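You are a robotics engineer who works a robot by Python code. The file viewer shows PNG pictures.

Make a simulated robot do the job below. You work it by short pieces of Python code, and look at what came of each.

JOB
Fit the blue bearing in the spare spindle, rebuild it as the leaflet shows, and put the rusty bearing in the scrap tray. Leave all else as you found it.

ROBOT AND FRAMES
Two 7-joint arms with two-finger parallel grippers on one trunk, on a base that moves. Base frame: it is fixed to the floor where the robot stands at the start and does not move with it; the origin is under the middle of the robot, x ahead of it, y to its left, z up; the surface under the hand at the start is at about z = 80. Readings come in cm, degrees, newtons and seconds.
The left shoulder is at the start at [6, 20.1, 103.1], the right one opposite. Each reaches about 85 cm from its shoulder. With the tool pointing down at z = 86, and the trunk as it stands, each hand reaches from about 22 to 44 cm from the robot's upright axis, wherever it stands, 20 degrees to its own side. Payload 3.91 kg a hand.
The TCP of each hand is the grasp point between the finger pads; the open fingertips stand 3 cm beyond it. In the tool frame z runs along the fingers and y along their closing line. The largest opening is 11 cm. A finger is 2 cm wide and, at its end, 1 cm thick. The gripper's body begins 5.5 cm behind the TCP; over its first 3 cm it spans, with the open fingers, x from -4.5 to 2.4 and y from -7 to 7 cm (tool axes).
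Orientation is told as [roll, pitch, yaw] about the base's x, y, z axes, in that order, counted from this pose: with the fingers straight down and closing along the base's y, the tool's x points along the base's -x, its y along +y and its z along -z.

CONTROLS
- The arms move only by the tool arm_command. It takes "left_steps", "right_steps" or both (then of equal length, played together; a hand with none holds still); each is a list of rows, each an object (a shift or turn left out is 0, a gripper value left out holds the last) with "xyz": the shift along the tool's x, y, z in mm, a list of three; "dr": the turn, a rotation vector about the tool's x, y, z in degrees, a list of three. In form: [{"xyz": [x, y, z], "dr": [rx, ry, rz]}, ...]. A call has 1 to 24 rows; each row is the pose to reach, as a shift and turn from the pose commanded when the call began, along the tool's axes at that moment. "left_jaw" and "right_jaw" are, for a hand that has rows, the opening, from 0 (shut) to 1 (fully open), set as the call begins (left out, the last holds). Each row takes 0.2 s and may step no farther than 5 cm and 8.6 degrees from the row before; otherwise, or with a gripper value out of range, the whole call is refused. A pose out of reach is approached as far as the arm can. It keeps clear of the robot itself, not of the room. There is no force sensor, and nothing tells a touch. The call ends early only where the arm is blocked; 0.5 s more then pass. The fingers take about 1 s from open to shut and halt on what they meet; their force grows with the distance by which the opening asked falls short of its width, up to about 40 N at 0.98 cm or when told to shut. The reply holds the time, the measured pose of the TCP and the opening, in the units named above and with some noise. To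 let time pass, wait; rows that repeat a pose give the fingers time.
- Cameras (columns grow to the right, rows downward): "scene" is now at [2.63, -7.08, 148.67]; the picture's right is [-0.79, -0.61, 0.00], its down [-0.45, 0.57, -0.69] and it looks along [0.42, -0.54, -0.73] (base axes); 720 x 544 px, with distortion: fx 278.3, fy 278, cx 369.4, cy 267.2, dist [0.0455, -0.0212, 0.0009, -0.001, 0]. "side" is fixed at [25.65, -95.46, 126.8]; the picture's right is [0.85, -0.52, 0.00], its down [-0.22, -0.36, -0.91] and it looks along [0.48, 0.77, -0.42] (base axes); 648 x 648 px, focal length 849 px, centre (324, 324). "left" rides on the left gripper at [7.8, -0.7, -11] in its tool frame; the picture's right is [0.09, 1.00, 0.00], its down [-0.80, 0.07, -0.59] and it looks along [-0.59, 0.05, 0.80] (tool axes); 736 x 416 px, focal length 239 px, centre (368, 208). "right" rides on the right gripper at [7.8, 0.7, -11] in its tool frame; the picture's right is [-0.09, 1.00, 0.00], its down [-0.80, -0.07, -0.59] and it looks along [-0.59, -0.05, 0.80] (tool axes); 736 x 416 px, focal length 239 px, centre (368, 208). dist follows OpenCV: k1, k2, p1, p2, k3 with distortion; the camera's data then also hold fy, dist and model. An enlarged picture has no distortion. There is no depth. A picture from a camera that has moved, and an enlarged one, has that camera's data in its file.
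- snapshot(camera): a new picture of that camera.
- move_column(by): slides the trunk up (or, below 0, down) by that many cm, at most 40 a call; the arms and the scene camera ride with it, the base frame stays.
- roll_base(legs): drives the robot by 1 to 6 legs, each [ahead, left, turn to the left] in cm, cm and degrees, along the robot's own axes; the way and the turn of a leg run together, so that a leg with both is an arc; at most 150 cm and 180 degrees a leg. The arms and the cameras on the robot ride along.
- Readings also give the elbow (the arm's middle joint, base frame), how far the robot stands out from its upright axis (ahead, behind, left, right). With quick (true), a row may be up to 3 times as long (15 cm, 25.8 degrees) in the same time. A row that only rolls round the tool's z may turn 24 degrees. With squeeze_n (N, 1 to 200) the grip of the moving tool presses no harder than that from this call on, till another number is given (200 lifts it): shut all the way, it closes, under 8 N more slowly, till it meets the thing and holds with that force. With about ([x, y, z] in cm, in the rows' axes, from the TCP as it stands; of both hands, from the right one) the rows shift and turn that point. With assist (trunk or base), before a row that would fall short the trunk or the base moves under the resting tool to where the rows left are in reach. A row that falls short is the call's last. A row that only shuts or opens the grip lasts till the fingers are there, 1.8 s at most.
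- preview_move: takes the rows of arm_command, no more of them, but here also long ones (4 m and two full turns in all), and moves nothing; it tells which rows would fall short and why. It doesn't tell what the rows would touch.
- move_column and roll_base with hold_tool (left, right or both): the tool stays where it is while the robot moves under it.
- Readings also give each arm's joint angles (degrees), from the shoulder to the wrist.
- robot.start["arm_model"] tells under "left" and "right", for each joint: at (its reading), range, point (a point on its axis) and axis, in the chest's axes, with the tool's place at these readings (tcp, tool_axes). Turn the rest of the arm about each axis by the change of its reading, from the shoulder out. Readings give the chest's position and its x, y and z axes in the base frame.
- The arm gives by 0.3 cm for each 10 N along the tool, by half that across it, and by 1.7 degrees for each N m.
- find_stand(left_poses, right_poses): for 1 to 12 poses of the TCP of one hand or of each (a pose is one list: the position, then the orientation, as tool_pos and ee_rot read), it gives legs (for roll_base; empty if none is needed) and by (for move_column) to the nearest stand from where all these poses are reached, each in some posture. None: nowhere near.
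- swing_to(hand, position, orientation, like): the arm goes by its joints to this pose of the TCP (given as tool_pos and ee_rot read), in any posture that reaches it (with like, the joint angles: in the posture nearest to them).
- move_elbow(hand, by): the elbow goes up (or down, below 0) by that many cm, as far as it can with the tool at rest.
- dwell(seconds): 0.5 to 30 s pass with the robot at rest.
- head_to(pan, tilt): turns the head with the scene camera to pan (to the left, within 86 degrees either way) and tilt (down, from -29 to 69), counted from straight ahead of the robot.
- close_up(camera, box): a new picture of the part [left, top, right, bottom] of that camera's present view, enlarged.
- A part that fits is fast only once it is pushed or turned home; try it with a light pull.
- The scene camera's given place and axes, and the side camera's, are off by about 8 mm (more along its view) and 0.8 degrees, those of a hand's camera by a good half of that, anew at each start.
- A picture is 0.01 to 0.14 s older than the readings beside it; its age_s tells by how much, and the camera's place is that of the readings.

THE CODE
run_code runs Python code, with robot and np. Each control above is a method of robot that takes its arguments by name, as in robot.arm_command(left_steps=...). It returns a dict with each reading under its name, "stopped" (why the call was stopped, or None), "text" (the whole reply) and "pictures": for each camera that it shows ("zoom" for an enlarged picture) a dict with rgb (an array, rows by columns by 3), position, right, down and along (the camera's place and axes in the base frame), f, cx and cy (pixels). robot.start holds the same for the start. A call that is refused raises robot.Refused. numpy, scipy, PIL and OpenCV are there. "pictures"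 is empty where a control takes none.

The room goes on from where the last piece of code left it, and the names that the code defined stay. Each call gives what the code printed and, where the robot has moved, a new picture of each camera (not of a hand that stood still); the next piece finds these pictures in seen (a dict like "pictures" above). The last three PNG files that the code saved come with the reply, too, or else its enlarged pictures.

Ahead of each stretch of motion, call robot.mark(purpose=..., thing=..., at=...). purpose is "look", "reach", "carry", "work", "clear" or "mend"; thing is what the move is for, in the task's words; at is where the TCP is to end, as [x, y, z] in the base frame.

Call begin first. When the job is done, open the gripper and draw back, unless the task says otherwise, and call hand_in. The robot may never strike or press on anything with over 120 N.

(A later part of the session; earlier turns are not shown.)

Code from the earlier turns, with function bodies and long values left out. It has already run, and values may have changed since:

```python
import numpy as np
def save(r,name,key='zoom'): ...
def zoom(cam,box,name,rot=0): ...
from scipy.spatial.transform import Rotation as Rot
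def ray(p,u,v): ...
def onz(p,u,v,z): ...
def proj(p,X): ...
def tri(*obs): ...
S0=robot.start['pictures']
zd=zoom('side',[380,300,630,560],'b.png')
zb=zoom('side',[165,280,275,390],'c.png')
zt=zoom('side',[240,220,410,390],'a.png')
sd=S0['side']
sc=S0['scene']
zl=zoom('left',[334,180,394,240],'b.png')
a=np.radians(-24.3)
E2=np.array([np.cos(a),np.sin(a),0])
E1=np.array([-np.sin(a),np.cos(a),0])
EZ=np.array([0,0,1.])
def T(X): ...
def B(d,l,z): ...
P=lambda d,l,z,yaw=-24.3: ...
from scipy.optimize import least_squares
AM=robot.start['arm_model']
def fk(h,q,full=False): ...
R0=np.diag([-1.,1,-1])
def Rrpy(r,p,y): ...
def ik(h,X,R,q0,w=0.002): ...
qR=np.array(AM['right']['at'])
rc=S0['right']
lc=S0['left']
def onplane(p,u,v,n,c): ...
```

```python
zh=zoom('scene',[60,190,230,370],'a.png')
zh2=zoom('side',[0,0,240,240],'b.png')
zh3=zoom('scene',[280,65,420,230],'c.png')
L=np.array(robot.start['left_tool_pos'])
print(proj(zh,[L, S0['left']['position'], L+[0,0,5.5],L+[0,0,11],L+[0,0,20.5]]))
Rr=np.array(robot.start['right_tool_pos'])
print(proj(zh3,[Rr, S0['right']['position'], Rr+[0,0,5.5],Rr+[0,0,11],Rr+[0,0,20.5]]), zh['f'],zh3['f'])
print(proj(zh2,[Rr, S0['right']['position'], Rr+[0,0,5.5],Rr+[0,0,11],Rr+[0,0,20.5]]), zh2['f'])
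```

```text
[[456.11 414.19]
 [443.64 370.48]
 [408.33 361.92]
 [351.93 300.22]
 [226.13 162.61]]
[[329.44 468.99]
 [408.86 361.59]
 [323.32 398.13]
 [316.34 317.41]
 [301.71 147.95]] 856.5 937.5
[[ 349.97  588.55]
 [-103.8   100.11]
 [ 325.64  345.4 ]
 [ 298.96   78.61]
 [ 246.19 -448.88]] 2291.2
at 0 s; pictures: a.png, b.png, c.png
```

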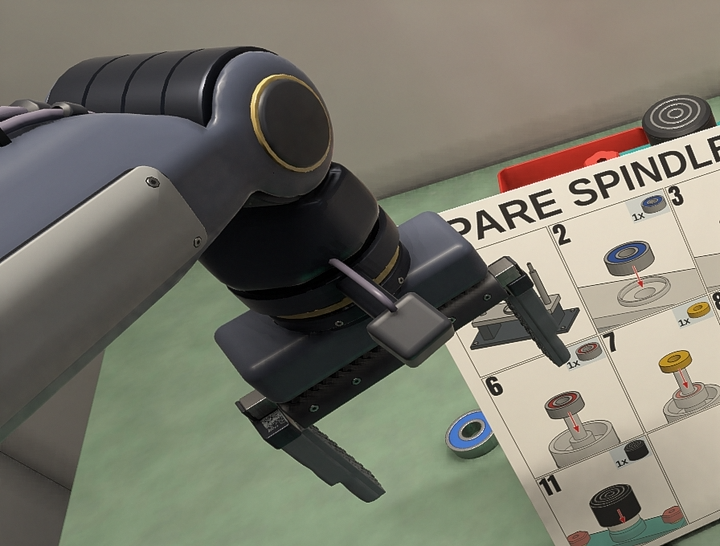

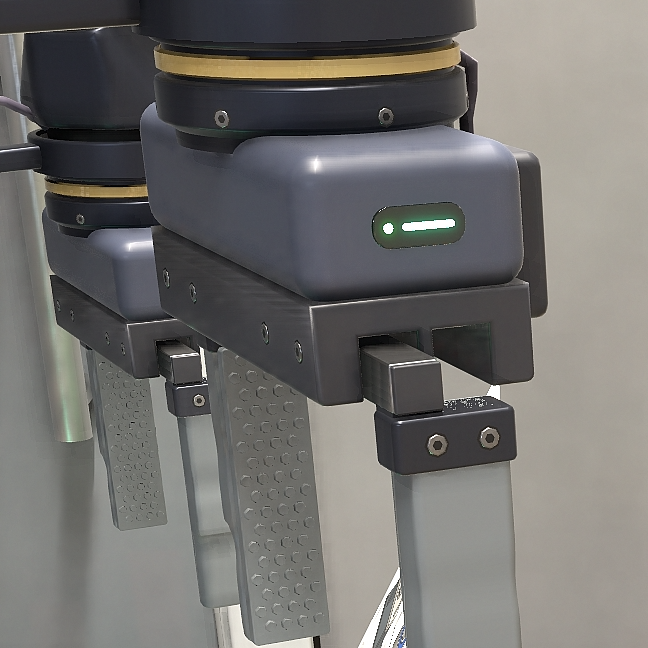

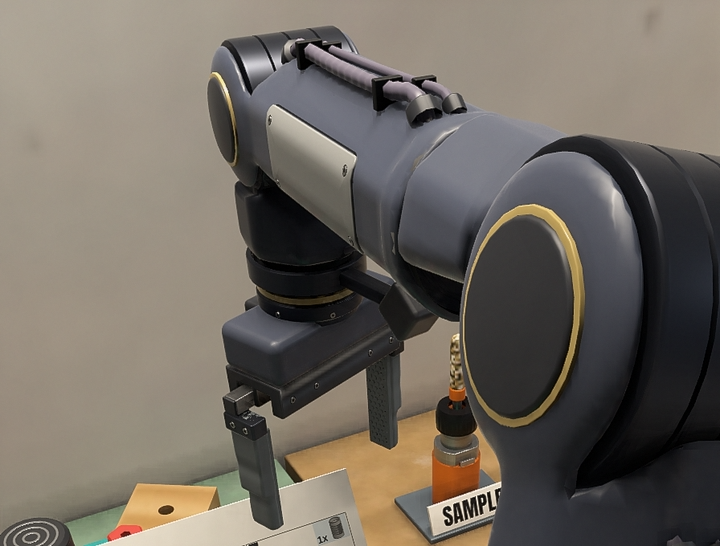

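```python
from scipy.spatial.transform import Slerp
YT=-24.3
def RY(yrel,roll=0,pitch=0): return Rrpy(roll,pitch,YT+yrel)
CMD={}; LAST={}
def meas(r,h): return np.array(r[h+'_tool_pos'],float), Rrpy(*r[h+'_ee_rot'])
def sync(r,hs=('left','right')):
    for h in hs: CMD[h]=meas(r,h)
    LAST['r']=r
sync(robot.start)
def rowsof(h,poses):
    p0,Rc=CMD[h]
    return [{'xyz':[float(x) for x in Rc.T@(p-p0)*10],'dr':[float(x) for x in Rot.from_matrix(Rc.T@R).as_rotvec(degrees=True)]} for p,R in poses]
def plan(h,wps,v=18.,w=38.,acc=35.,rad=4.,start=None):
    # wps: (pos, R or None[, speed]) ; rounded corners, eased ends
    p,R=start if start is not None else CMD[h]
    Ps=[np.array(p,float)];Rs=[R];Vs=[]
    for wp in wps:
        Ps.append(np.array(wp[0],float)); Rs.append(Rs[-1] if len(wp)<2 or wp[1] is None else wp[1]); Vs.append(wp[2] if len(wp)>2 else v)
    n=len(Ps)-1; sl=Slerp(np.arange(n+1),Rot.from_matrix(np.array(Rs)))
    Ln=[max(np.linalg.norm(Ps[i+1]-Ps[i]),1e-6) for i in range(n)]
    us=np.linspace(0,n,400*n+1); X=np.array([np.interp(us,np.arange(n+1),np.array(Ps)[:,k]) for k in range(3)]).T
    for i in range(1,n):
        r_=min(rad,Ln[i-1]*.5,Ln[i]*.5); a_=r_/Ln[i-1]; b_=r_/Ln[i]
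        A=Ps[i]+(Ps[i-1]-Ps[i])*a_; C=Ps[i]+(Ps[i+1]-Ps[i])*b_
        m=(us>i-a_)&(us<i+b_); t=np.where(us[m]<i,.5*(us[m]-i+a_)/a_,.5+.5*(us[m]-i)/b_)[:,None]
        X[m]=(1-t)**2*A+2*t*(1-t)*Ps[i]+t*t*C
    Q=sl(us); dx=np.linalg.norm(np.diff(X,axis=0),axis=1); da=np.degrees((Q[:-1].inv()*Q[1:]).magnitude())
    ds=np.maximum(np.maximum(dx,da*v/w),1e-9); vl=np.array([Vs[min(int(u+1e-9),n-1)] for u in us[:-1]],float)
    vl=np.minimum(np.where(dx>1e-9,vl*ds/np.maximum(dx,1e-9),v),max(v,max(Vs))); vl=np.minimum(vl,ds/np.maximum(da,1e-9)*w)
    vv=np.r_[0,np.minimum(vl[:-1],vl[1:]),0]
    for i in range(1,len(vv)): vv[i]=min(vv[i],np.sqrt(vv[i-1]**2+2*acc*ds[i-1]))
    for i in range(len(vv)-2,-1,-1): vv[i]=min(vv[i],np.sqrt(vv[i+1]**2+2*acc*ds[i]))
    tt=np.r_[0,np.cumsum(2*ds/(vv[:-1]+vv[1:]))]
    N=max(1,int(np.ceil(tt[-1]/.2-1e-6))); uu=np.interp(np.linspace(0,tt[-1],N+1)[1:],tt,us)
    return [(np.array([np.interp(u,us,X[:,k]) for k in range(3)]),sl(min(u,n)).as_matrix()) for u in uu]
def show(r,hs=('left',)):
    for h in hs:
        p,R=meas(r,h); e=T(p-CMD[h][0]); er=Rot.from_matrix(R@CMD[h][1].T).as_rotvec(degrees=True)
        print(h,'T',T(p),'err',e,'rot',np.array(r[h+'_ee_rot']),'rerr',er,'w',r[h+'_grip_width'],'q',r[h+'_joint angles'],'elb',T(r[h+'_elbow']))
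    print('t',r['time_s'],'stopped',r['stopped'],'chest z',r['chest position'][2])
def play(h,poses,jaw=None,sq=None,quiet=False,**kw):
    nc=int(np.ceil(len(poses)/24)); sz=int(np.ceil(len(poses)/nc))
    for i in range(0,len(poses),sz):
        ch=poses[i:i+sz]; a={h+'_steps':rowsof(h,ch)}
        if i==0 and jaw is not None: a[h+'_jaw']=float(np.clip(jaw/11.,0,1))
        if i==0 and sq is not None: a['squeeze_n']=sq
        r=robot.arm_command(**a,**kw); LAST['r']=r
        if r['stopped']:
            print('STOPPED',r['text']); CMD[h]=meas(r,h); raise RuntimeError('stopped')
        CMD[h]=ch[-1]
    if not quiet: show(r,(h,))
    return r
def go(h,wps,jaw=None,sq=None,quiet=False,**kw): return play(h,plan(h,wps,**kw),jaw,sq,quiet)
robot.mark(purpose='reach',thing='black cap of the spare spindle',at=[62.5,-34.8,121])
r=robot.move_column(by=9); print(r['text']); sync(r)
ps=plan('left',[(np.array([53.5,8.8,121.]),Rrpy(0,0,-70))])
print(len(ps)); print(robot.preview_move(left_steps=rowsof('left',ps))['text'])
r=play('left',ps,jaw=7.5)
print(r['text'])
```

```text
time_s: 1.7
left_tool_pos: [47.8, -7.61, 112.16]
left_ee_rot: [0.1, 0.1, 0.0]
left_grip_width: 11.01
left_joint angles: [-37.9, 47.1, 1.0, 67.6, -16.6, 78.6, 44.0]
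left_elbow: [25.47, 13.85, 139.16]
right_tool_pos: [41.88, -46.62, 119.84]
right_ee_rot: [0.1, 0.1, 0.1]
right_grip_width: 11.01
right_joint angles: [12.1, 13.2, -14.0, 72.1, -14.8, 86.4, -25.7]
right_elbow: [13.63, -32.94, 142.66]
trunk travel left (down, up): [-56.5, 2.5]
robot x, y, heading: [0.15, -0.23, -0.1]
stands out: [53.1, 28.7, 29.7, 53.6]
chest position: [0.19, -0.07, 112.02]
chest axes: [[1.0, 0.0, -0.002], [0.0, 1.0, 0.0013], [0.002, -0.0013, 1.0]]
head pan, tilt: [-52.2, 46.4]
12
every row is in reach
left T [ 45.01  30.22 121.07] err [-0.13  0.18  0.07] rot [ -0.2  -0.2 -69.7] rerr [-0.26  0.12  0.3 ] w 7.5 q [-16.8, 37.3, 13.0, 58.7, -25.3, 94.1, -41.7] elb [ 13.59  32.31 139.26]
t 5.1 stopped None chest z 112.05
time_s: 5.1
left_tool_pos: [53.46, 9.02, 121.07]
left_ee_rot: [-0.2, -0.2, -69.7]
left_grip_width: 7.5
left_joint angles: [-16.8, 37.3, 13.0, 58.7, -25.3, 94.1, -41.7]
left_elbow: [25.68, 23.86, 139.26]
right_tool_pos: [41.84, -46.48, 119.86]
right_ee_rot: [0.1, 0.1, 0.1]
right_grip_width: 11.01
right_joint angles: [12.2, 13.2, -14.0, 72.0, -14.8, 86.4, -25.8]
right_elbow: [13.71, -32.98, 142.47]
left joints allow a turn about the tool's z of: [140.0, -230.0]
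trunk travel left (down, up): [-56.5, 2.5]
robot x, y, heading: [0.15, -0.23, -0.1]
stands out: [59.4, 28.7, 31.5, 53.6]
chest position: [0.24, -0.12, 112.05]
chest axes: [[1.0, 0.0, -0.0019], [0.0, 1.0, 0.0007], [0.0019, -0.0007, 1.0]]
head pan, tilt: [-52.2, 46.4]
at 5 s; pictures: scene, right, left, side
```

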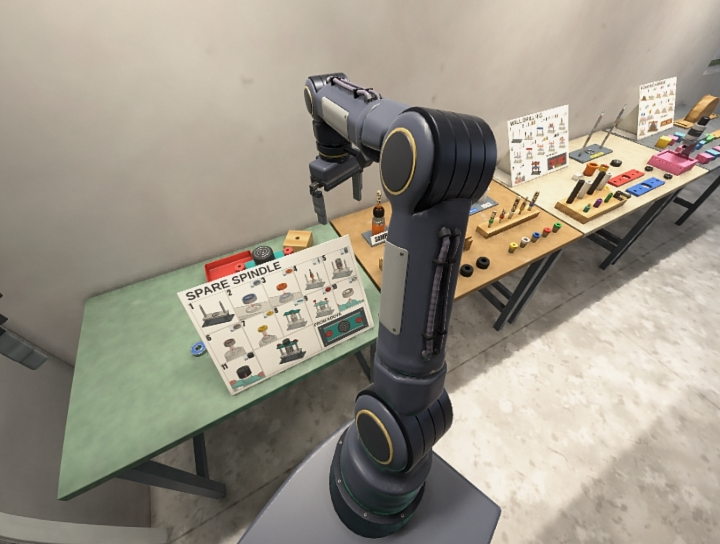

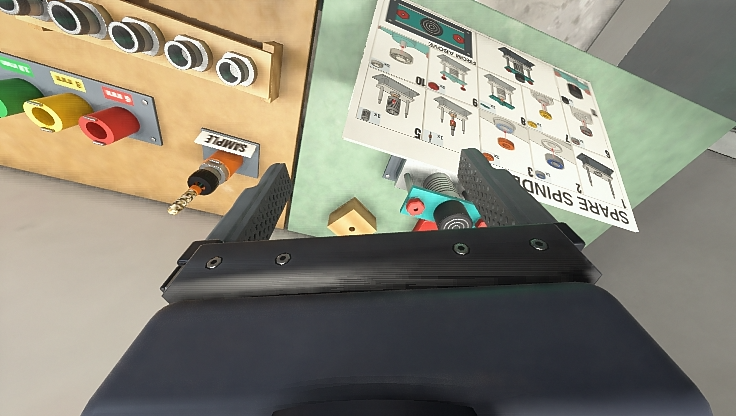

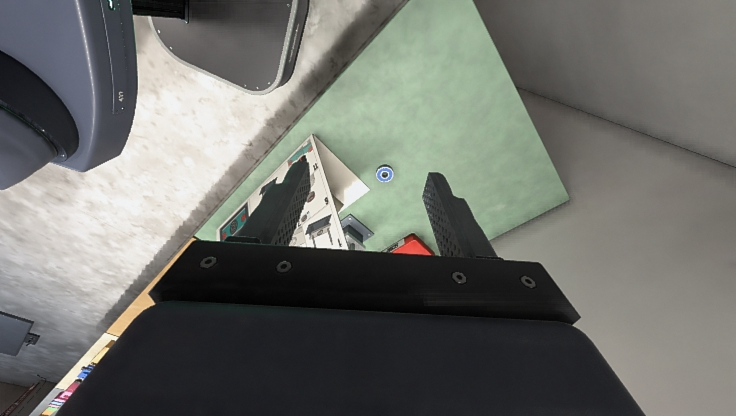

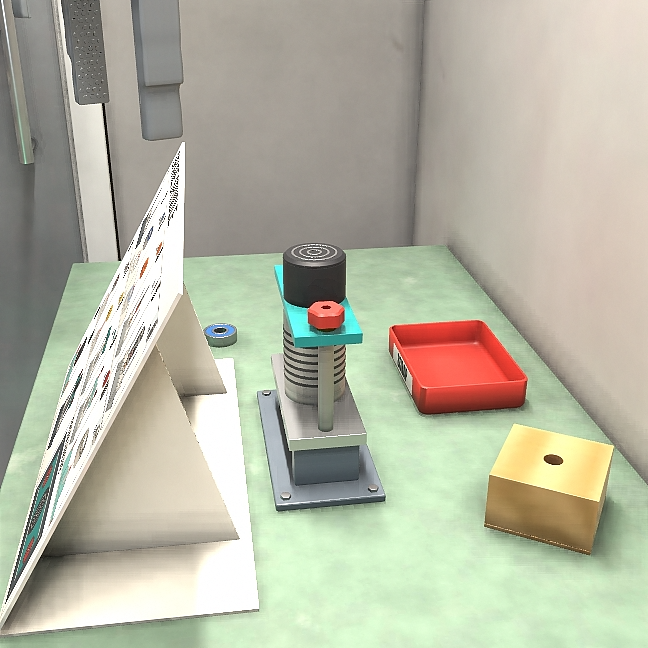

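```python
S1=dict(seen)
print('TR',[T(x) if i==0 else x for i,x in enumerate(tri((S1['side'],182,291),(S1['right'],343,137),(S1['scene'],348,234)))])
print('TL',[T(x) if i==0 else x for i,x in enumerate(tri((S1['side'],184,143),(S1['right'],638,232),(S1['scene'],177,292)))])
for z in (20,30): print(z,[onz(S1['left'],u,v,z) for u,v in [(255,93),(277,88),(292,60),(300,0),(170,55),(152,20)]])
print('chest',[onz(S1['left'],u,v,98) for u,v in [(135,0),(137,100),(125,150),(85,170)]])
print('chest',[onz(S1['left'],u,v,85) for u,v in [(135,0),(137,100),(125,150),(85,170)]])
print('table edge',[T(onz(S1['left'],u,v,80)) for u,v in [(410,0),(300,125),(195,236),(568,200)]])
zoom('left',[0,0,330,200],'a.png',180)
zoom('scene',[170,225,385,400],'b.png')
zoom('right',[340,0,640,240],'c.png',180);
```

```text
TR [array([ 59.82, -27.71, 107.4 ]), [0.63, 1.21, 1.15]]
TL [array([ 59.24,  13.92, 107.17]), [0.58, 1.07, 1.22]]
20 [array([ 14.65, -24.47,  20.  ]), array([ 22.83, -18.45,  20.  ]), array([26.03, -5.67, 20.  ]), array([23.99, 13.47, 20.  ]), array([-18.33, -24.71,  20.  ]), array([-24.12, -15.35,  20.  ])]
30 [array([ 17.81, -20.85,  30.  ]), array([ 25.26, -15.37,  30.  ]), array([28.18, -3.74, 30.  ]), array([26.32, 13.7 , 30.  ]), array([-12.22, -21.07,  30.  ]), array([-17.5 , -12.55,  30.  ])]
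chest [array([25.95,  7.63, 98.  ]), array([25.16, -3.91, 98.  ]), array([ 22.82, -12.82,  98.  ]), array([ 16.58, -19.51,  98.  ])]
chest [array([16.75,  4.43, 85.  ]), array([ 15.65, -11.52,  85.  ]), array([ 12.42, -23.83,  85.  ]), array([  3.8 , -33.06,  85.  ])]
table edge [array([40.28, 42.95, 80.  ]), array([41.77, 13.22, 80.  ]), array([ 42.76, -36.31,  80.  ]), array([100.43,  51.9 ,  80.  ])]
at 5 s; pictures: a.png, b.png, c.png
```

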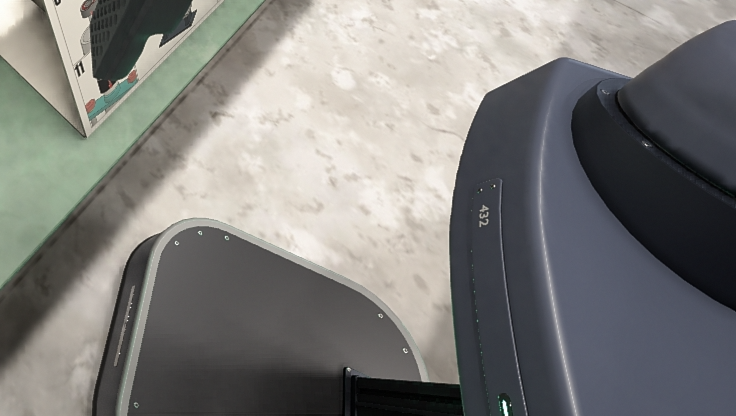

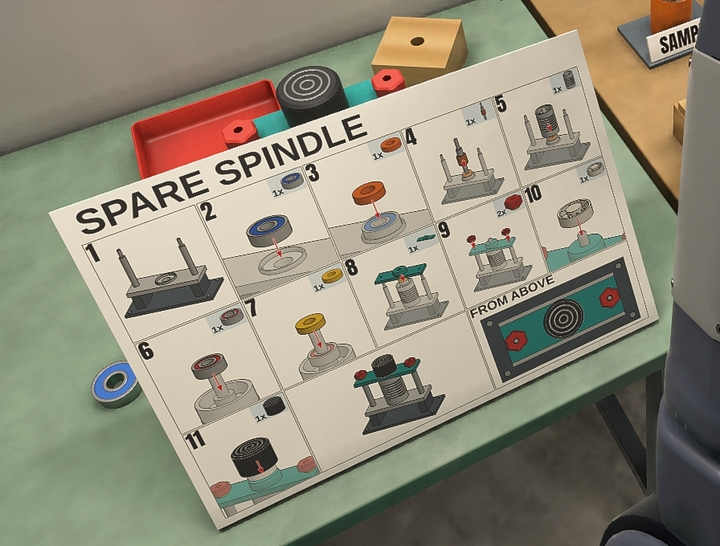

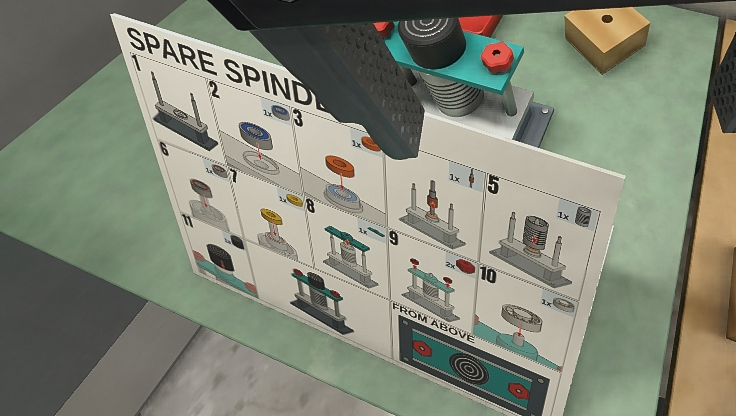

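```python
robot.mark(purpose='reach',thing='black cap of the spare spindle',at=[62.5,-34.8,121])
r=robot.roll_base(legs=[[18.3,3.6,-44.2]]); print(r['text'])
r=robot.head_to(pan=14,tilt=52); sync(r); show(r,('left','right')); print(T([*r['robot x, y, heading'][:2],0]))
```

```text
time_s: 7.5
left_tool_pos: [62.14, -34.35, 121.14]
left_ee_rot: [0.0, -0.2, -114.2]
left_grip_width: 7.5
left_joint angles: [-16.9, 37.2, 13.0, 58.8, -25.3, 94.1, -41.6]
left_elbow: [52.85, -4.39, 139.28]
right_tool_pos: [15.0, -65.98, 119.91]
right_ee_rot: [0.1, 0.0, -44.4]
right_grip_width: 11.01
right_joint angles: [12.2, 13.0, -14.0, 72.2, -14.8, 86.4, -25.8]
right_elbow: [4.16, -36.33, 142.3]
trunk travel left (down, up): [-56.4, 2.6]
robot x, y, heading: [17.74, -3.56, -44.4]
stands out: [59.3, 28.7, 31.5, 53.6]
chest position: [17.97, -3.7, 112.02]
chest axes: [[0.7143, -0.6999, -0.0016], [0.6999, 0.7143, 0.0008], [0.0006, -0.0017, 1.0]]
head pan, tilt: [-52.2, 46.4]
left T [ 70.97  -5.7  121.02] err [0. 0. 0.] rot [  -0.1   -0.2 -114.2] rerr [0. 0. 0.] w 7.5 q [-16.9, 37.3, 13.0, 58.7, -25.3, 94.1, -41.7] elb [ 49.88  17.89 139.39]
right T [ 41.   -53.89 119.82] err [0. 0. 0.] rot [  0.1   0.1 -44.4] rerr [0. 0. 0.] w 11.01 q [12.2, 13.1, -14.0, 72.1, -14.8, 86.4, -25.8] elb [ 19.36 -31.53 142.39]
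t 9.3 stopped None chest z 112.02
[17.62  4.06  0.  ]
at 9 s; pictures: scene, right, left, side
```

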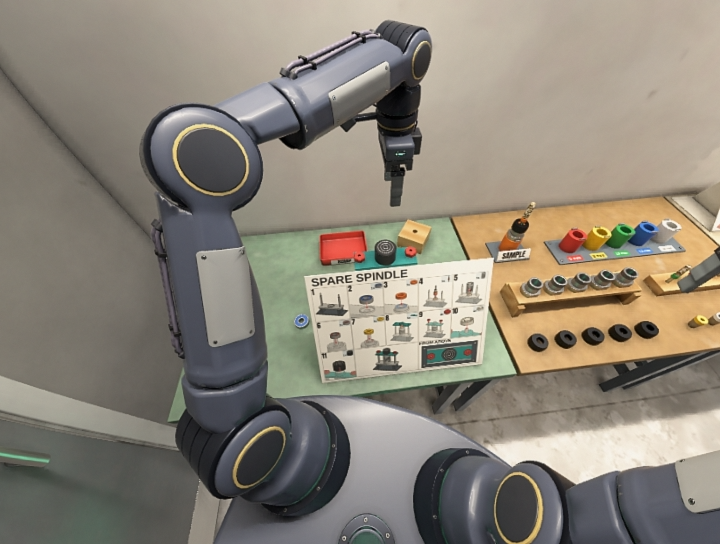

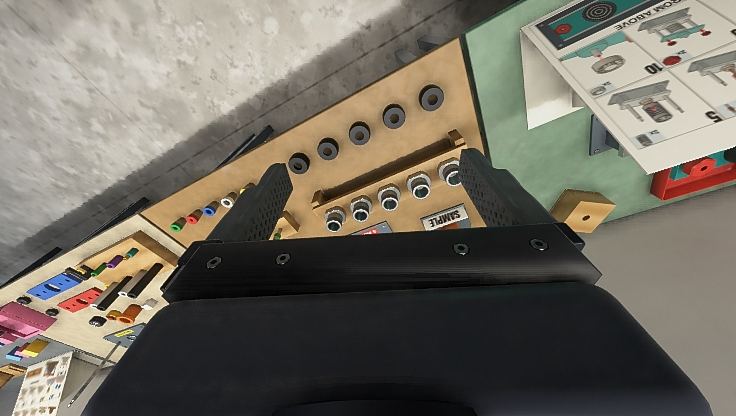

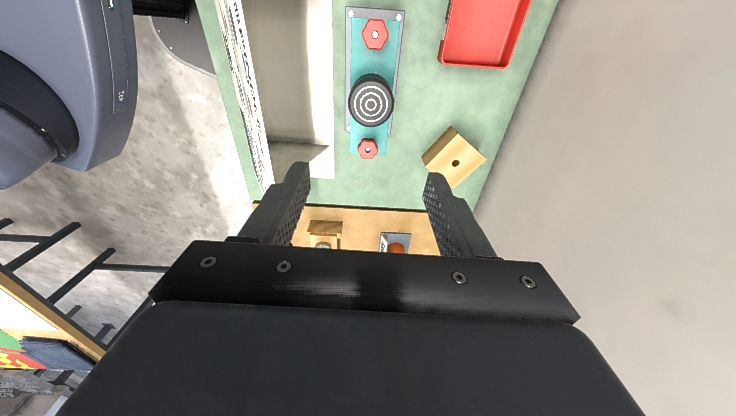

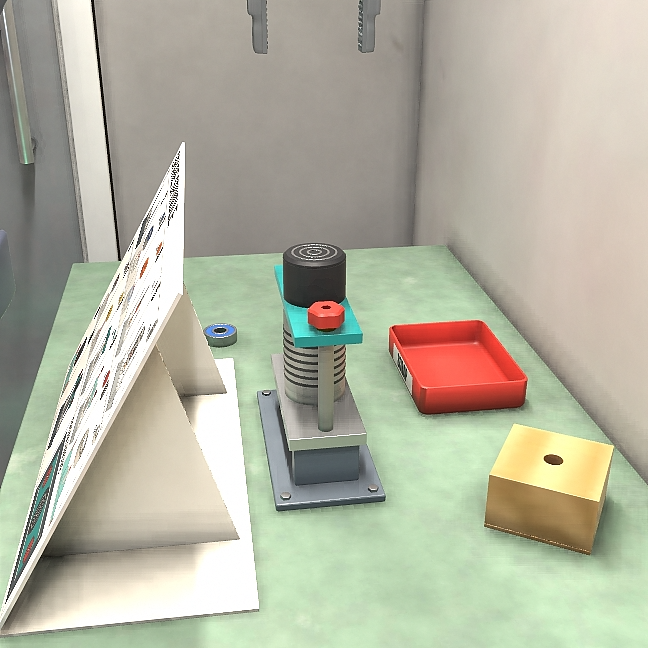

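```python
def avgpose(h='left',n=12):
    ps=[];Rs=[];ws=[];cp=[];cR=[]
    for i in range(n):
        r=robot.snapshot(camera=h); p=r['pictures'][h]
        cp.append(p['position']); cR.append(np.array([p['right'],p['down'],p['along']]).T)
        if h+'_tool_pos' in r:
            a_,b_=meas(r,h); ps.append(a_);Rs.append(b_)
    return r,np.array(ps),Rs,np.array(cp),cR
r,ps,Rs,cp,cR=avgpose()
print(r.keys(), r['text']); print(ps,cp.std(0),cp.mean(0)); print(np.degrees((Rot.from_matrix(cR).mean().inv()*Rot.from_matrix(cR)).as_rotvec()).std(0))
z1=zoom('left',[310,0,434,70],'a.png'); z2=zoom('left',[300,85,440,164],'b.png'); z3=zoom('left',[400,120,524,190],'c.png')
for z in (z1,z2,z3): print(z['f'],z['cx'],z['cy'])
```

```text
dict_keys(['stopped', 'text', 'taken', 'pictures']) taken
[] [0. 0. 0.] [ 64.85 -27.11 131.89]
[0. 0. 0.]
1416.2 344.3 1234.6
1254.3 357.5 647.0
1416.2 -189.9 522.6
at 9 s; pictures: a.png, b.png, c.png
```

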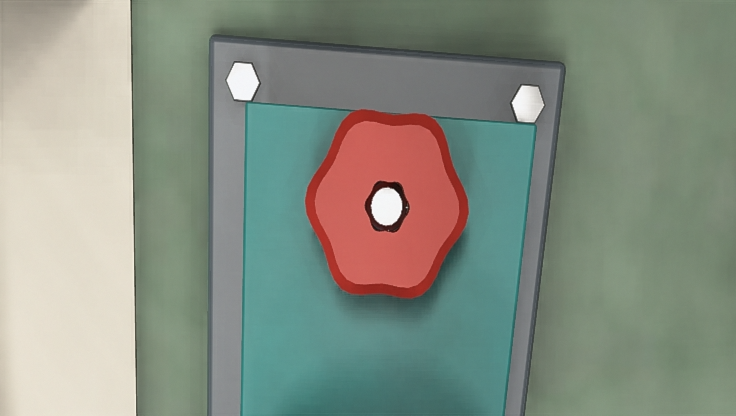

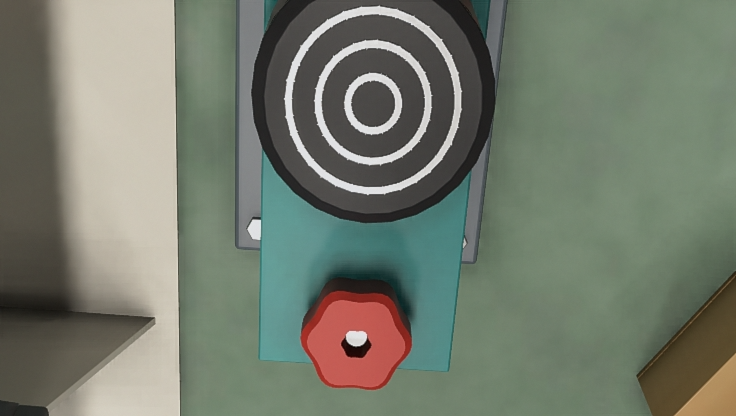

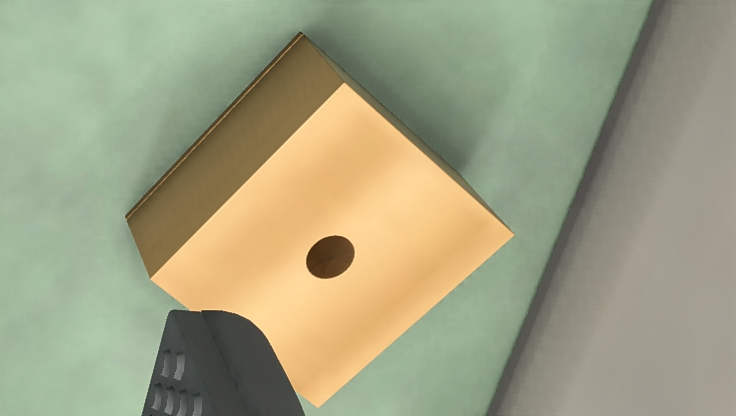

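```python
def camR(p): return np.array([p['right'],p['down'],p['along']]).T
np.set_printoptions(precision=3,suppress=True,linewidth=170)
pairs=[(robot.start,S0['left']),({'left_tool_pos':[53.46, 9.02, 121.07],'left_ee_rot':[-0.2, -0.2, -69.7]},S1['left']),(LAST['r'],seen['left']),(LAST['r'],z1)]
for r_,p in pairs:
    X,R=meas(r_,'left'); print(R.T@(p['position']-X), (R.T@camR(p)).T.ravel(), p['position'])
S2=dict(seen)
zsf=zoom('side',[235,0,395,160],'a.png')
zs2=zoom('scene',[330,190,450,280],'b.png')
zlf=zoom('left',[270,145,470,258],'c.png')
```

```text
[  7.74  -0.75 -10.72] [ 0.089  0.996  0.    -0.801  0.071 -0.595 -0.592  0.053  0.804] [ 39.93  -8.3  113.89]
[  7.703  -0.789 -11.024] [ 0.086  0.996  0.001 -0.802  0.069 -0.594 -0.591  0.05   0.805] [ 50.07  16.02 132.07]
[  7.64   -0.718 -10.895] [ 0.086  0.996  0.003 -0.801  0.071 -0.595 -0.593  0.049  0.804] [ 64.85 -27.11 131.89]
[  7.64   -0.718 -10.895] [ 0.086  0.996  0.003 -0.801  0.071 -0.595 -0.593  0.049  0.804] [ 64.85 -27.11 131.89]
at 9 s; pictures: a.png, b.png, c.png
```

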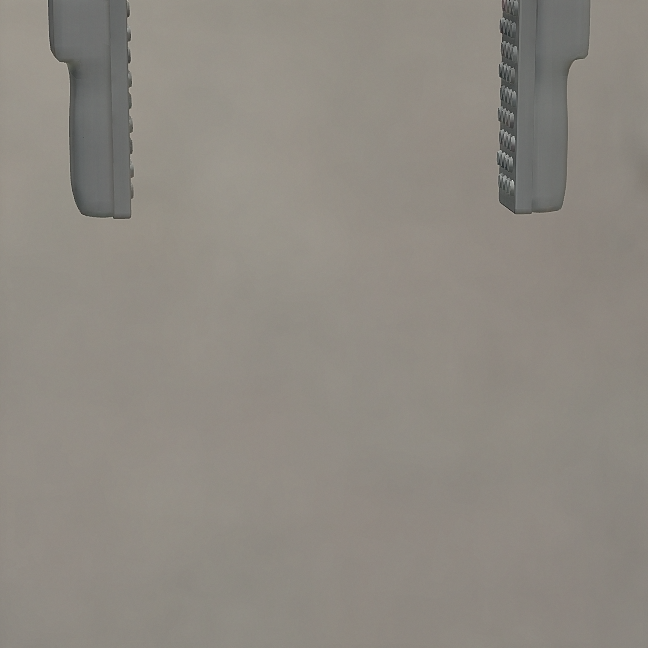

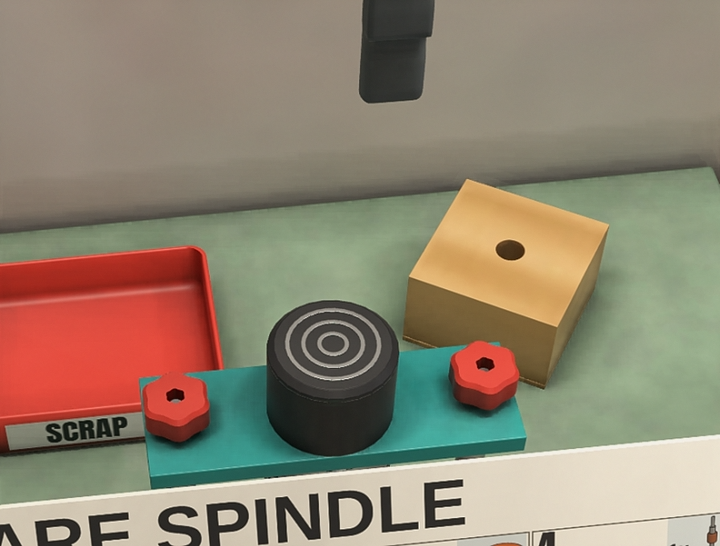

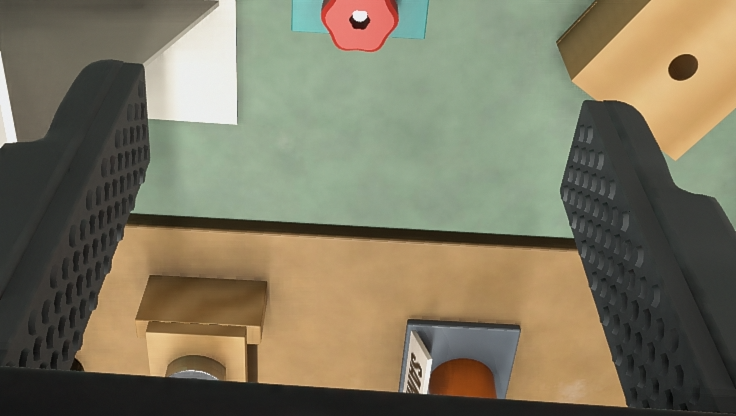

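```python
CN=np.array([7.8,-0.7,-11.]); RN=np.array([[0.0886,0.9961,0],[-0.8008,0.0712,-0.5946],[-0.5924,0.0527,0.804]]).T
u_,s_,vt_=np.linalg.svd(RN); RN=u_@vt_
def toolcam(p):  # camera in tool frame (nominal), with the picture's intrinsics
    return dict(position=CN,right=RN[:,0],down=RN[:,1],along=RN[:,2],f=p['f'],cx=p['cx'],cy=p['cy'])
tc=toolcam(zlf)
print(proj(tc,[[1,-3.75,3],[-1,-3.75,3],[1,3.75,3],[-1,3.75,3]]))
print(proj(toolcam(S0['left']),[[1,-5.5,3],[-1,-5.5,3],[1,5.5,3],[-1,5.5,3]]))
zf1=zoom('left',[280,150,340,200],'a.png'); zf2=zoom('left',[400,160,460,210],'b.png')
print(proj(toolcam(zf1),[[1,-3.75,3],[-1,-3.75,3]]),proj(toolcam(zf2),[[1,3.75,3],[-1,3.75,3]]))
zsf=zoom('side',[245,0,385,70],'c.png')
X,R=meas(LAST['r'],'left')
print(proj(zsf,[X+R@np.array(q) for q in [[1,-3.75,3],[-1,-3.75,3],[1,3.75,3],[-1,3.75,3]]]))
```

```text
[[149.235  52.094]
 [155.05  151.389]
 [577.297  86.893]
 [552.614 181.37 ]]
[[282.537 156.859]
 [286.174 184.162]
 [453.184 170.731]
 [444.658 196.114]]
[[372.717  76.071]
 [385.866 300.569]] [[342.138  71.549]
 [286.331 285.156]]
[[ 99.878 237.347]
 [107.923 251.754]
 [522.452 231.149]
 [541.617 245.203]]
at 9 s; pictures: a.png, b.png, c.png
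```

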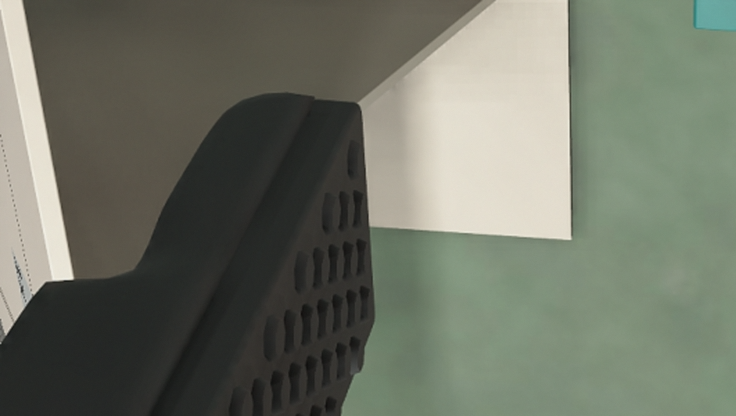

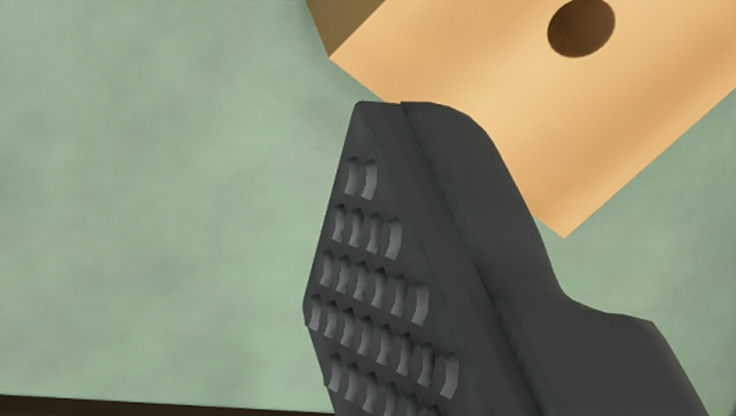

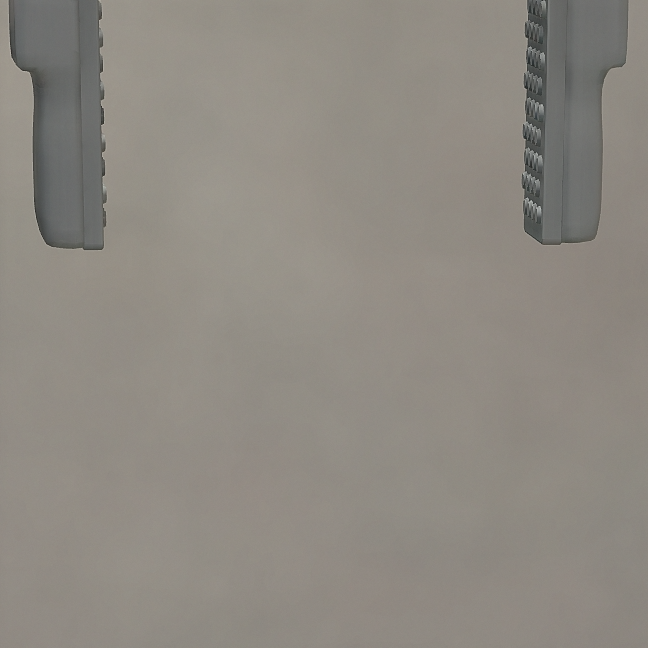

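```python
zbs=zoom('side',[230,340,410,520],'b.png')
def nrm(p,u,v):
    o,d=ray(p,u,v); c=np.linalg.solve(camR(p),d); return c[:2]/c[2]
VIEWS={}; OBS=[]; FOBS=[]
def ortho(M): u,s,vt=np.linalg.svd(M); return u@vt
def addview(name,kind,p,sp=0.08,sr=0.1): VIEWS[name]=dict(kind=kind,pos=np.array(p['position'],float),R=ortho(camR(p)),sp=sp,sr=sr)
def ob(view,p,sig=1.5,**pts):
    for k,(u,v) in pts.items(): OBS.append((view,k,nrm(p,u,v),sig/p['f']))
def fob(view,p,handview,w,sig=2.,**pts):   # finger pad tip corners: keys like pm (x=+, y=-)
    for k,(u,v) in pts.items(): FOBS.append((view,handview,1 if k[0]=='p' else -1,1 if k[1]=='p' else -1,w,nrm(p,u,v),sig/p['f']))
addview('side','side',sd); addview('sc2','scene',zs2); addview('L2','left',z1); addview('L0','left',zl,0.2,0.2)
ob('L2',z1,kL=(387,206),boltFL=(242.5,81),boltFR=(528,103),plFL=(246,101.5),plFR=(536,123.5))
ob('L2',z2,cap=(373,103),kR=(356,344.5),plNL=(259,358.5),plNR=(449.5,371))
ob('L2',z3,hole=(330.5,257),bA=(345,83),bB=(514,235),bC=(318,408),bD=(150.5,278))
ob('L2',zf1,stand=(571,239.5))
ob('side',zt,cap=(283,122),kR=(328,332),plNL=(208.5,449),plNR=(467,431.5),plFL=(132,173.5))
ob('side',zd,hole=(444,398),bA=(346,308.5),bB=(596,364),bC=(559,502),bD=(285.5,435.5))
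ob('side',zbs,boltFL=(131,186))
ob('side',zb,blue=(325,297)); ob('L0',zl,blue=(365,228))
ob('side',sd,sig=1.,stand=(258.5,609))
ob('sc2',zs2,cap=(332.5,343),kL=(175,395),kR=(484.5,364),hole=(510,250),bB=(467,179.5),bC=(609,226),bD=(557,326),bA=(409,277),plFL=(147,475),plNL=(525.5,437.5))
fob('L2',zf1,'L2',7.5,pm=(360,101),mm=(375,320)); fob('L2',zf2,'L2',7.5,pp=(356,100),mp=(303,305))
fob('side',zsf,'L2',7.5,mm=(103,249.5),mp=(543,245),pp=(525,232))
CAL={}
def BA(verbose=True):
    names=sorted({k for _,k,_,_ in OBS}); names=[k for k in names if len({v for v,kk,_,_ in OBS if kk==k})>1]
    vs=[v for v in VIEWS if VIEWS[v]['kind'] in('left','right')]; kinds=['left','right','side','scene']
    X0=[]
    for k in names:
        A=np.zeros((3,3));b=np.zeros(3)
        for v,kk,n,s in OBS:
            if kk==k:
                d=VIEWS[v]['R']@np.r_[n,1]; d/=np.linalg.norm(d); M=np.eye(3)-np.outer(d,d); A+=M;b+=M@VIEWS[v]['pos']
        X0.append(np.linalg.solve(A,b))
    x0=np.r_[np.zeros(24),1.,0.1,np.zeros(6*len(vs)),np.ravel(X0)]
    def un(x):
        cal={k:(x[6*i:6*i+3],Rot.from_rotvec(np.radians(x[6*i+3:6*i+6])).as_matrix()) for i,k in enumerate(kinds)}
        nom={};true={}
        for v,V in VIEWS.items():
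            p,R=V['pos'],V['R']
            if v in vs:
                e=x[26+6*vs.index(v):32+6*vs.index(v)]; p=p+e[:3]; R=Rot.from_rotvec(np.radians(e[3:])).as_matrix()@R
            nom[v]=(p,R); t,dR=cal[V['kind']]; true[v]=(p+R@t,R@dR)
        return cal,nom,true,dict(zip(names,x[26+6*len(vs):].reshape(-1,3)))
    def f(x,det=False):
        cal,nom,true,P=un(x); res=[];lab=[]
        for v,k,n,s in OBS:
            if k in P:
                c=true[v][1].T@(P[k]-true[v][0]); res+=list((c[:2]/c[2]-n)/s); lab.append((v,k))
        for v,hv,sx,sy,w,n,s in FOBS:
            cn,rn=NOM[VIEWS[hv]['kind']]; Rt=nom[hv][1]@rn.T; Xt=nom[hv][0]-Rt@cn
            c=true[v][1].T@(Xt+Rt@np.array([sx*x[24],sy*(w/2+x[25]),3])-true[v][0]); res+=list((c[:2]/c[2]-n)/s); lab.append((v,hv,sx,sy))
        if det: return lab,np.array(res).reshape(-1,2)
        for i,k in enumerate(kinds):
            sp,sr=(0.3,0.35) if i<2 else (0.7,0.6); res+=list(x[6*i:6*i+3]/sp)+list(x[6*i+3:6*i+6]/sr)
        res+=[(x[24]-1)/.05,(x[25]-.05)/.07]
        for j,v in enumerate(vs): res+=list(x[26+6*j:29+6*j]/VIEWS[v]['sp'])+list(x[29+6*j:32+6*j]/VIEWS[v]['sr'])
        return np.array(res)
    s=least_squares(f,x0,loss='soft_l1',f_scale=2.); cal,nom,true,P=un(s.x); CAL.update(cal); CAL['P']=P; CAL['fin']=s.x[24:26]; CAL['true']=true; CAL['nom']=nom
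    if verbose:
        cov=np.sqrt(np.diag(np.linalg.inv(s.jac.T@s.jac)))
        for i,k in enumerate(kinds): print(k,s.x[6*i:6*i+6],'+-',cov[6*i:6*i+6])
        print('fin',s.x[24:26]); 
        for j,v in enumerate(vs): print(v,s.x[26+6*j:32+6*j])
        for j,k in enumerate(names): print(k,T(P[k]),cov[26+6*len(vs)+3*j:][:3])
        lab,res=f(s.x,True); print('rms',np.sqrt((res**2).mean()),[(l,r_) for l,r_ in zip(lab,res) if np.abs(r_).max()>2])
M_=np.diag([1,-1,1.]); NOM={'left':(CN,RN),'right':(M_@CN,M_@RN@np.diag([-1,1,1.]))}
def cc(p,kind):
    t,dR=CAL[kind]; R=ortho(camR(p)); q=dict(p); q['position']=np.array(p['position'])+R@t; R=R@dR
    q['right'],q['down'],q['along']=R.T; return q
BA()
```

```text
left [ 0.098 -0.162  0.092  0.115 -0.386 -0.045] +- [0.066 0.076 0.118 0.251 0.22  0.11 ]
right [-0. -0. -0.  0.  0. -0.] +- [0.3  0.3  0.3  0.35 0.35 0.35]
side [-0.085  0.109 -0.714 -0.183  0.102 -0.172] +- [0.249 0.412 0.474 0.275 0.173 0.222]
scene [ 0.743  1.066  1.306 -0.449 -0.408 -0.292] +- [0.292 0.32  0.513 0.252 0.246 0.29 ]
fin [0.969 0.086]
L2 [ 0.011  0.013  0.015  0.008  0.013 -0.021]
L0 [-0.004  0.    -0.003  0.     0.003  0.   ]
bA [ 88.735 -12.59   85.484] [0.22  0.178 0.271]
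bB [ 96.299 -17.341  85.515] [0.254 0.204 0.284]
bC [ 91.571 -24.909  85.56 ] [0.227 0.222 0.291]
bD [ 84.023 -20.161  85.493] [0.196 0.192 0.277]
blue [62.06  20.316 81.077] [0.23  0.273 0.313]
boltFL [66.792  4.064 81.047] [0.16  0.228 0.304]
cap [ 70.993  -5.202 100.458] [0.112 0.124 0.151]
hole [ 90.145 -18.734  85.534] [0.222 0.197 0.279]
kL [70.838  1.761 97.955] [0.123 0.148 0.215]
kR [ 71.157 -12.218  98.073] [0.121 0.133 0.172]
plFL [67.936  3.176 96.09 ] [0.119 0.165 0.183]
plNL [ 68.326 -13.765  96.108] [0.126 0.141 0.187]
plNR [ 74.085 -13.633  96.136] [0.133 0.142 0.186]
stand [ 64.017 -27.827  80.338] [0.2   0.215 0.333]
rms 0.2706338160700995 []
at 9 s; pictures: b.png
```

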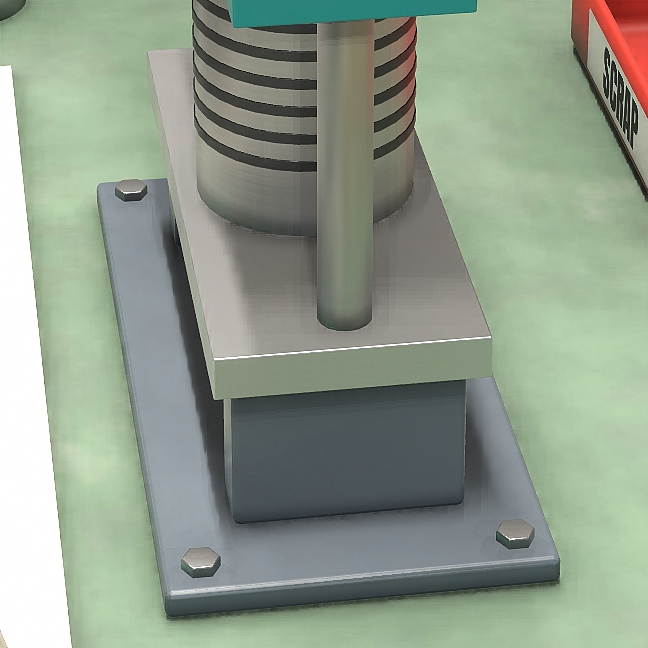

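```python
YG=-88.7; RG=RY(YG)
AX=np.array([71.0,-5.2])
def toolpose(p,h='left'):
    cn,rn=NOM[h]; Rt=ortho(camR(p))@rn.T; return np.array(p['position'])-Rt@cn,Rt
def tp(p,h='left'):
    X,R=toolpose(p,h); print('camtool',T(X),'err',T(X-CMD[h][0]),'rerr',T(Rot.from_matrix(R@CMD[h][1].T).as_rotvec(degrees=True))); return X,R
tp(z1)
robot.mark(purpose='reach',thing='black cap',at=list(B(*AX,100.3)))
r=go('left',[(B(*AX,105),RG)])
z1=zoom('left',[290,0,450,90],'a.png'); z2=zoom('left',[280,125,460,227],'b.png'); z3=zoom('side',[240,180,400,340],'c.png'); tp(z1);
```

```text
camtool [ 70.908  -5.869 120.92 ] err [-0.065 -0.17  -0.1  ] rerr [-0.045  0.155 -0.132]
left T [ 70.758  -5.148 105.07 ] err [-0.242  0.052  0.07 ] rot [  -0.3    0.  -113.1] rerr [ 0.117  0.276 -0.1  ] w 7.5 q [-11.1, 42.1, 10.1, 79.3, -27.5, 68.6, -37.3] elb [ 52.7    17.519 137.19 ]
t 11.4 stopped None chest z 112.02
camtool [ 70.925  -5.371 105.007] err [-0.075 -0.171  0.007] rerr [-0.008  0.259 -0.073]
at 11 s; pictures: scene, left, side, a.png, b.png, c.png
```

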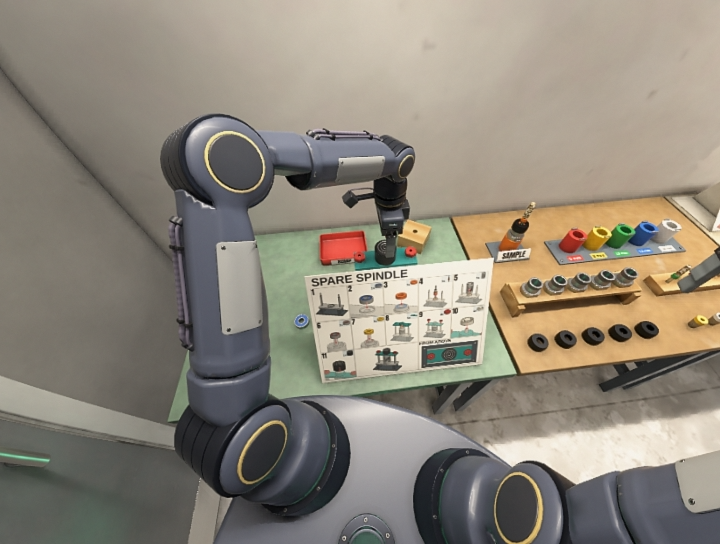

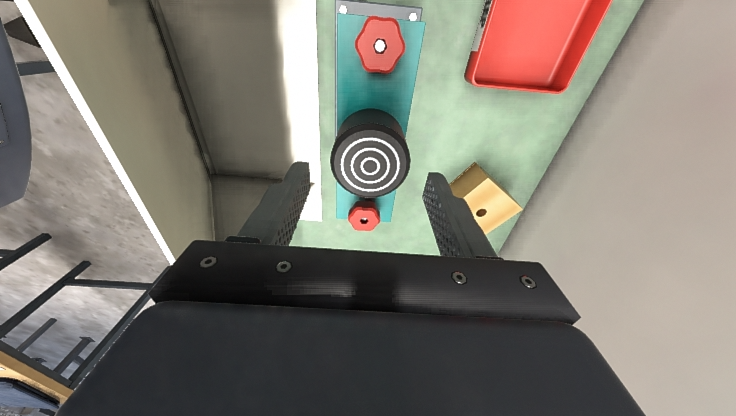

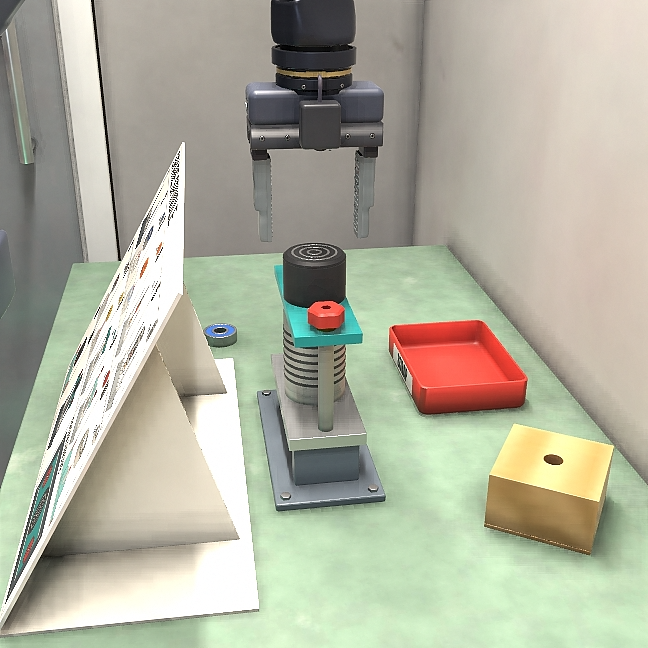

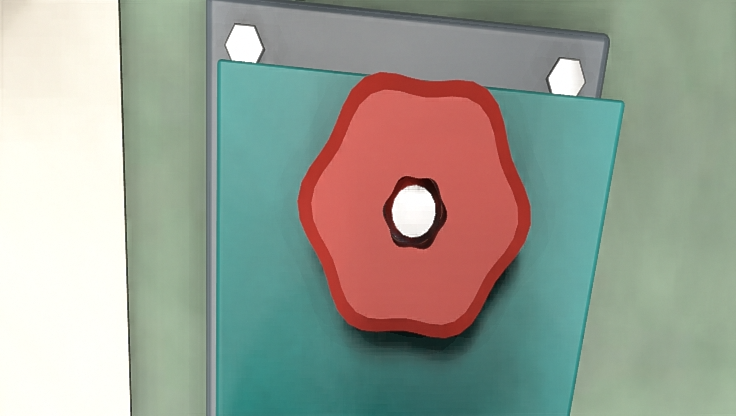

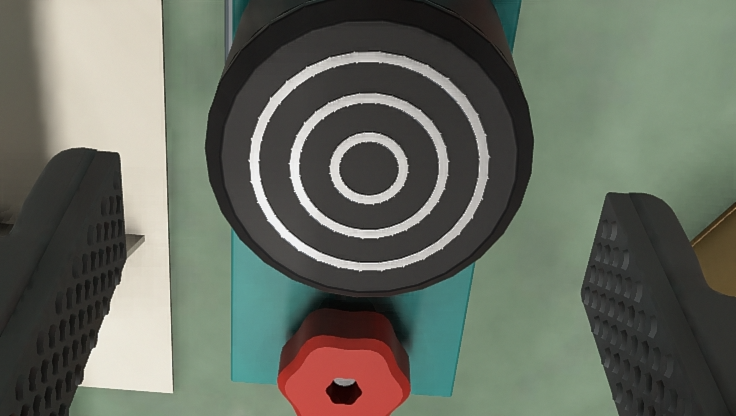

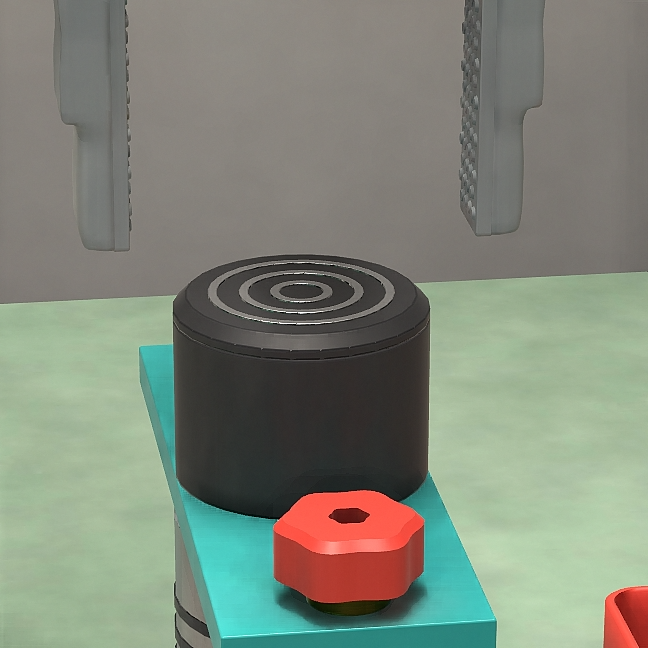

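```python
addview('L3','left',z1,0.03,0.03); VIEWS['L2']['sp']=0.03; VIEWS['L2']['sr']=0.03
ob('L3',z1,kL=(415,213),plFL=(218,59.5),plFR=(624.5,101),boltFL=(244.5,44),boltFR=(566.5,77))
ob('L3',z2,cap=(369,168),kR=(343.5,391.5),plNL=(231,380),plNR=(453,397),stand=(173.5,393))
ob('L3',seen['left'],sig=.7,hole=(481.5,212.5))
fob('side',z3,'L3',7.5,mm=(130,250.5),mp=(477,236),pp=(461,204))
BA()
```

```text
left [ 0.094 -0.083  0.12   0.407 -0.379 -0.025] +- [0.045 0.043 0.064 0.148 0.153 0.102]
right [0. 0. 0. 0. 0. 0.] +- [0.3  0.3  0.3  0.35 0.35 0.35]
side [-0.006  0.053 -0.664 -0.227  0.037 -0.158] +- [0.198 0.342 0.218 0.254 0.144 0.142]
scene [ 0.861  1.023  1.331 -0.508 -0.574 -0.32 ] +- [0.268 0.261 0.39  0.203 0.211 0.271]
fin [0.967 0.082]
L2 [ 0.008  0.014  0.004  0.013 -0.014  0.014]
L0 [ 0.041 -0.002  0.031 -0.001 -0.037 -0.002]
L3 [-0.008 -0.012 -0.003 -0.009  0.013 -0.017]
bA [ 88.771 -12.429  85.38 ] [0.096 0.086 0.112]
bB [ 96.346 -17.177  85.401] [0.114 0.101 0.12 ]
bC [ 91.62  -24.744  85.437] [0.112 0.107 0.12 ]
bD [ 84.058 -20.     85.384] [0.094 0.092 0.11 ]
blue [62.019 20.284 81.068] [0.159 0.263 0.229]
boltFL [66.796  4.286 80.908] [0.068 0.093 0.141]
boltFR [74.731  4.458 81.509] [0.175 0.085 1.27 ]
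cap [ 71.001  -5.12  100.422] [0.036 0.041 0.051]
hole [ 90.196 -18.564  85.419] [0.101 0.095 0.112]
kL [70.841  1.861 97.906] [0.041 0.049 0.147]
kR [ 71.171 -12.114  98.026] [0.048 0.054 0.057]
plFL [67.925  3.28  96.042] [0.041 0.058 0.08 ]
plFR [73.679  3.425 96.074] [0.087 0.054 0.483]
plNL [ 68.337 -13.658  96.06 ] [0.054 0.059 0.063]
plNR [ 74.116 -13.527  96.091] [0.054 0.061 0.064]
stand [ 64.06  -27.645  80.181] [0.11  0.11  0.132]
rms 0.39702737121040893 []
at 11 s; pictures: none, as the robot has not moved
```

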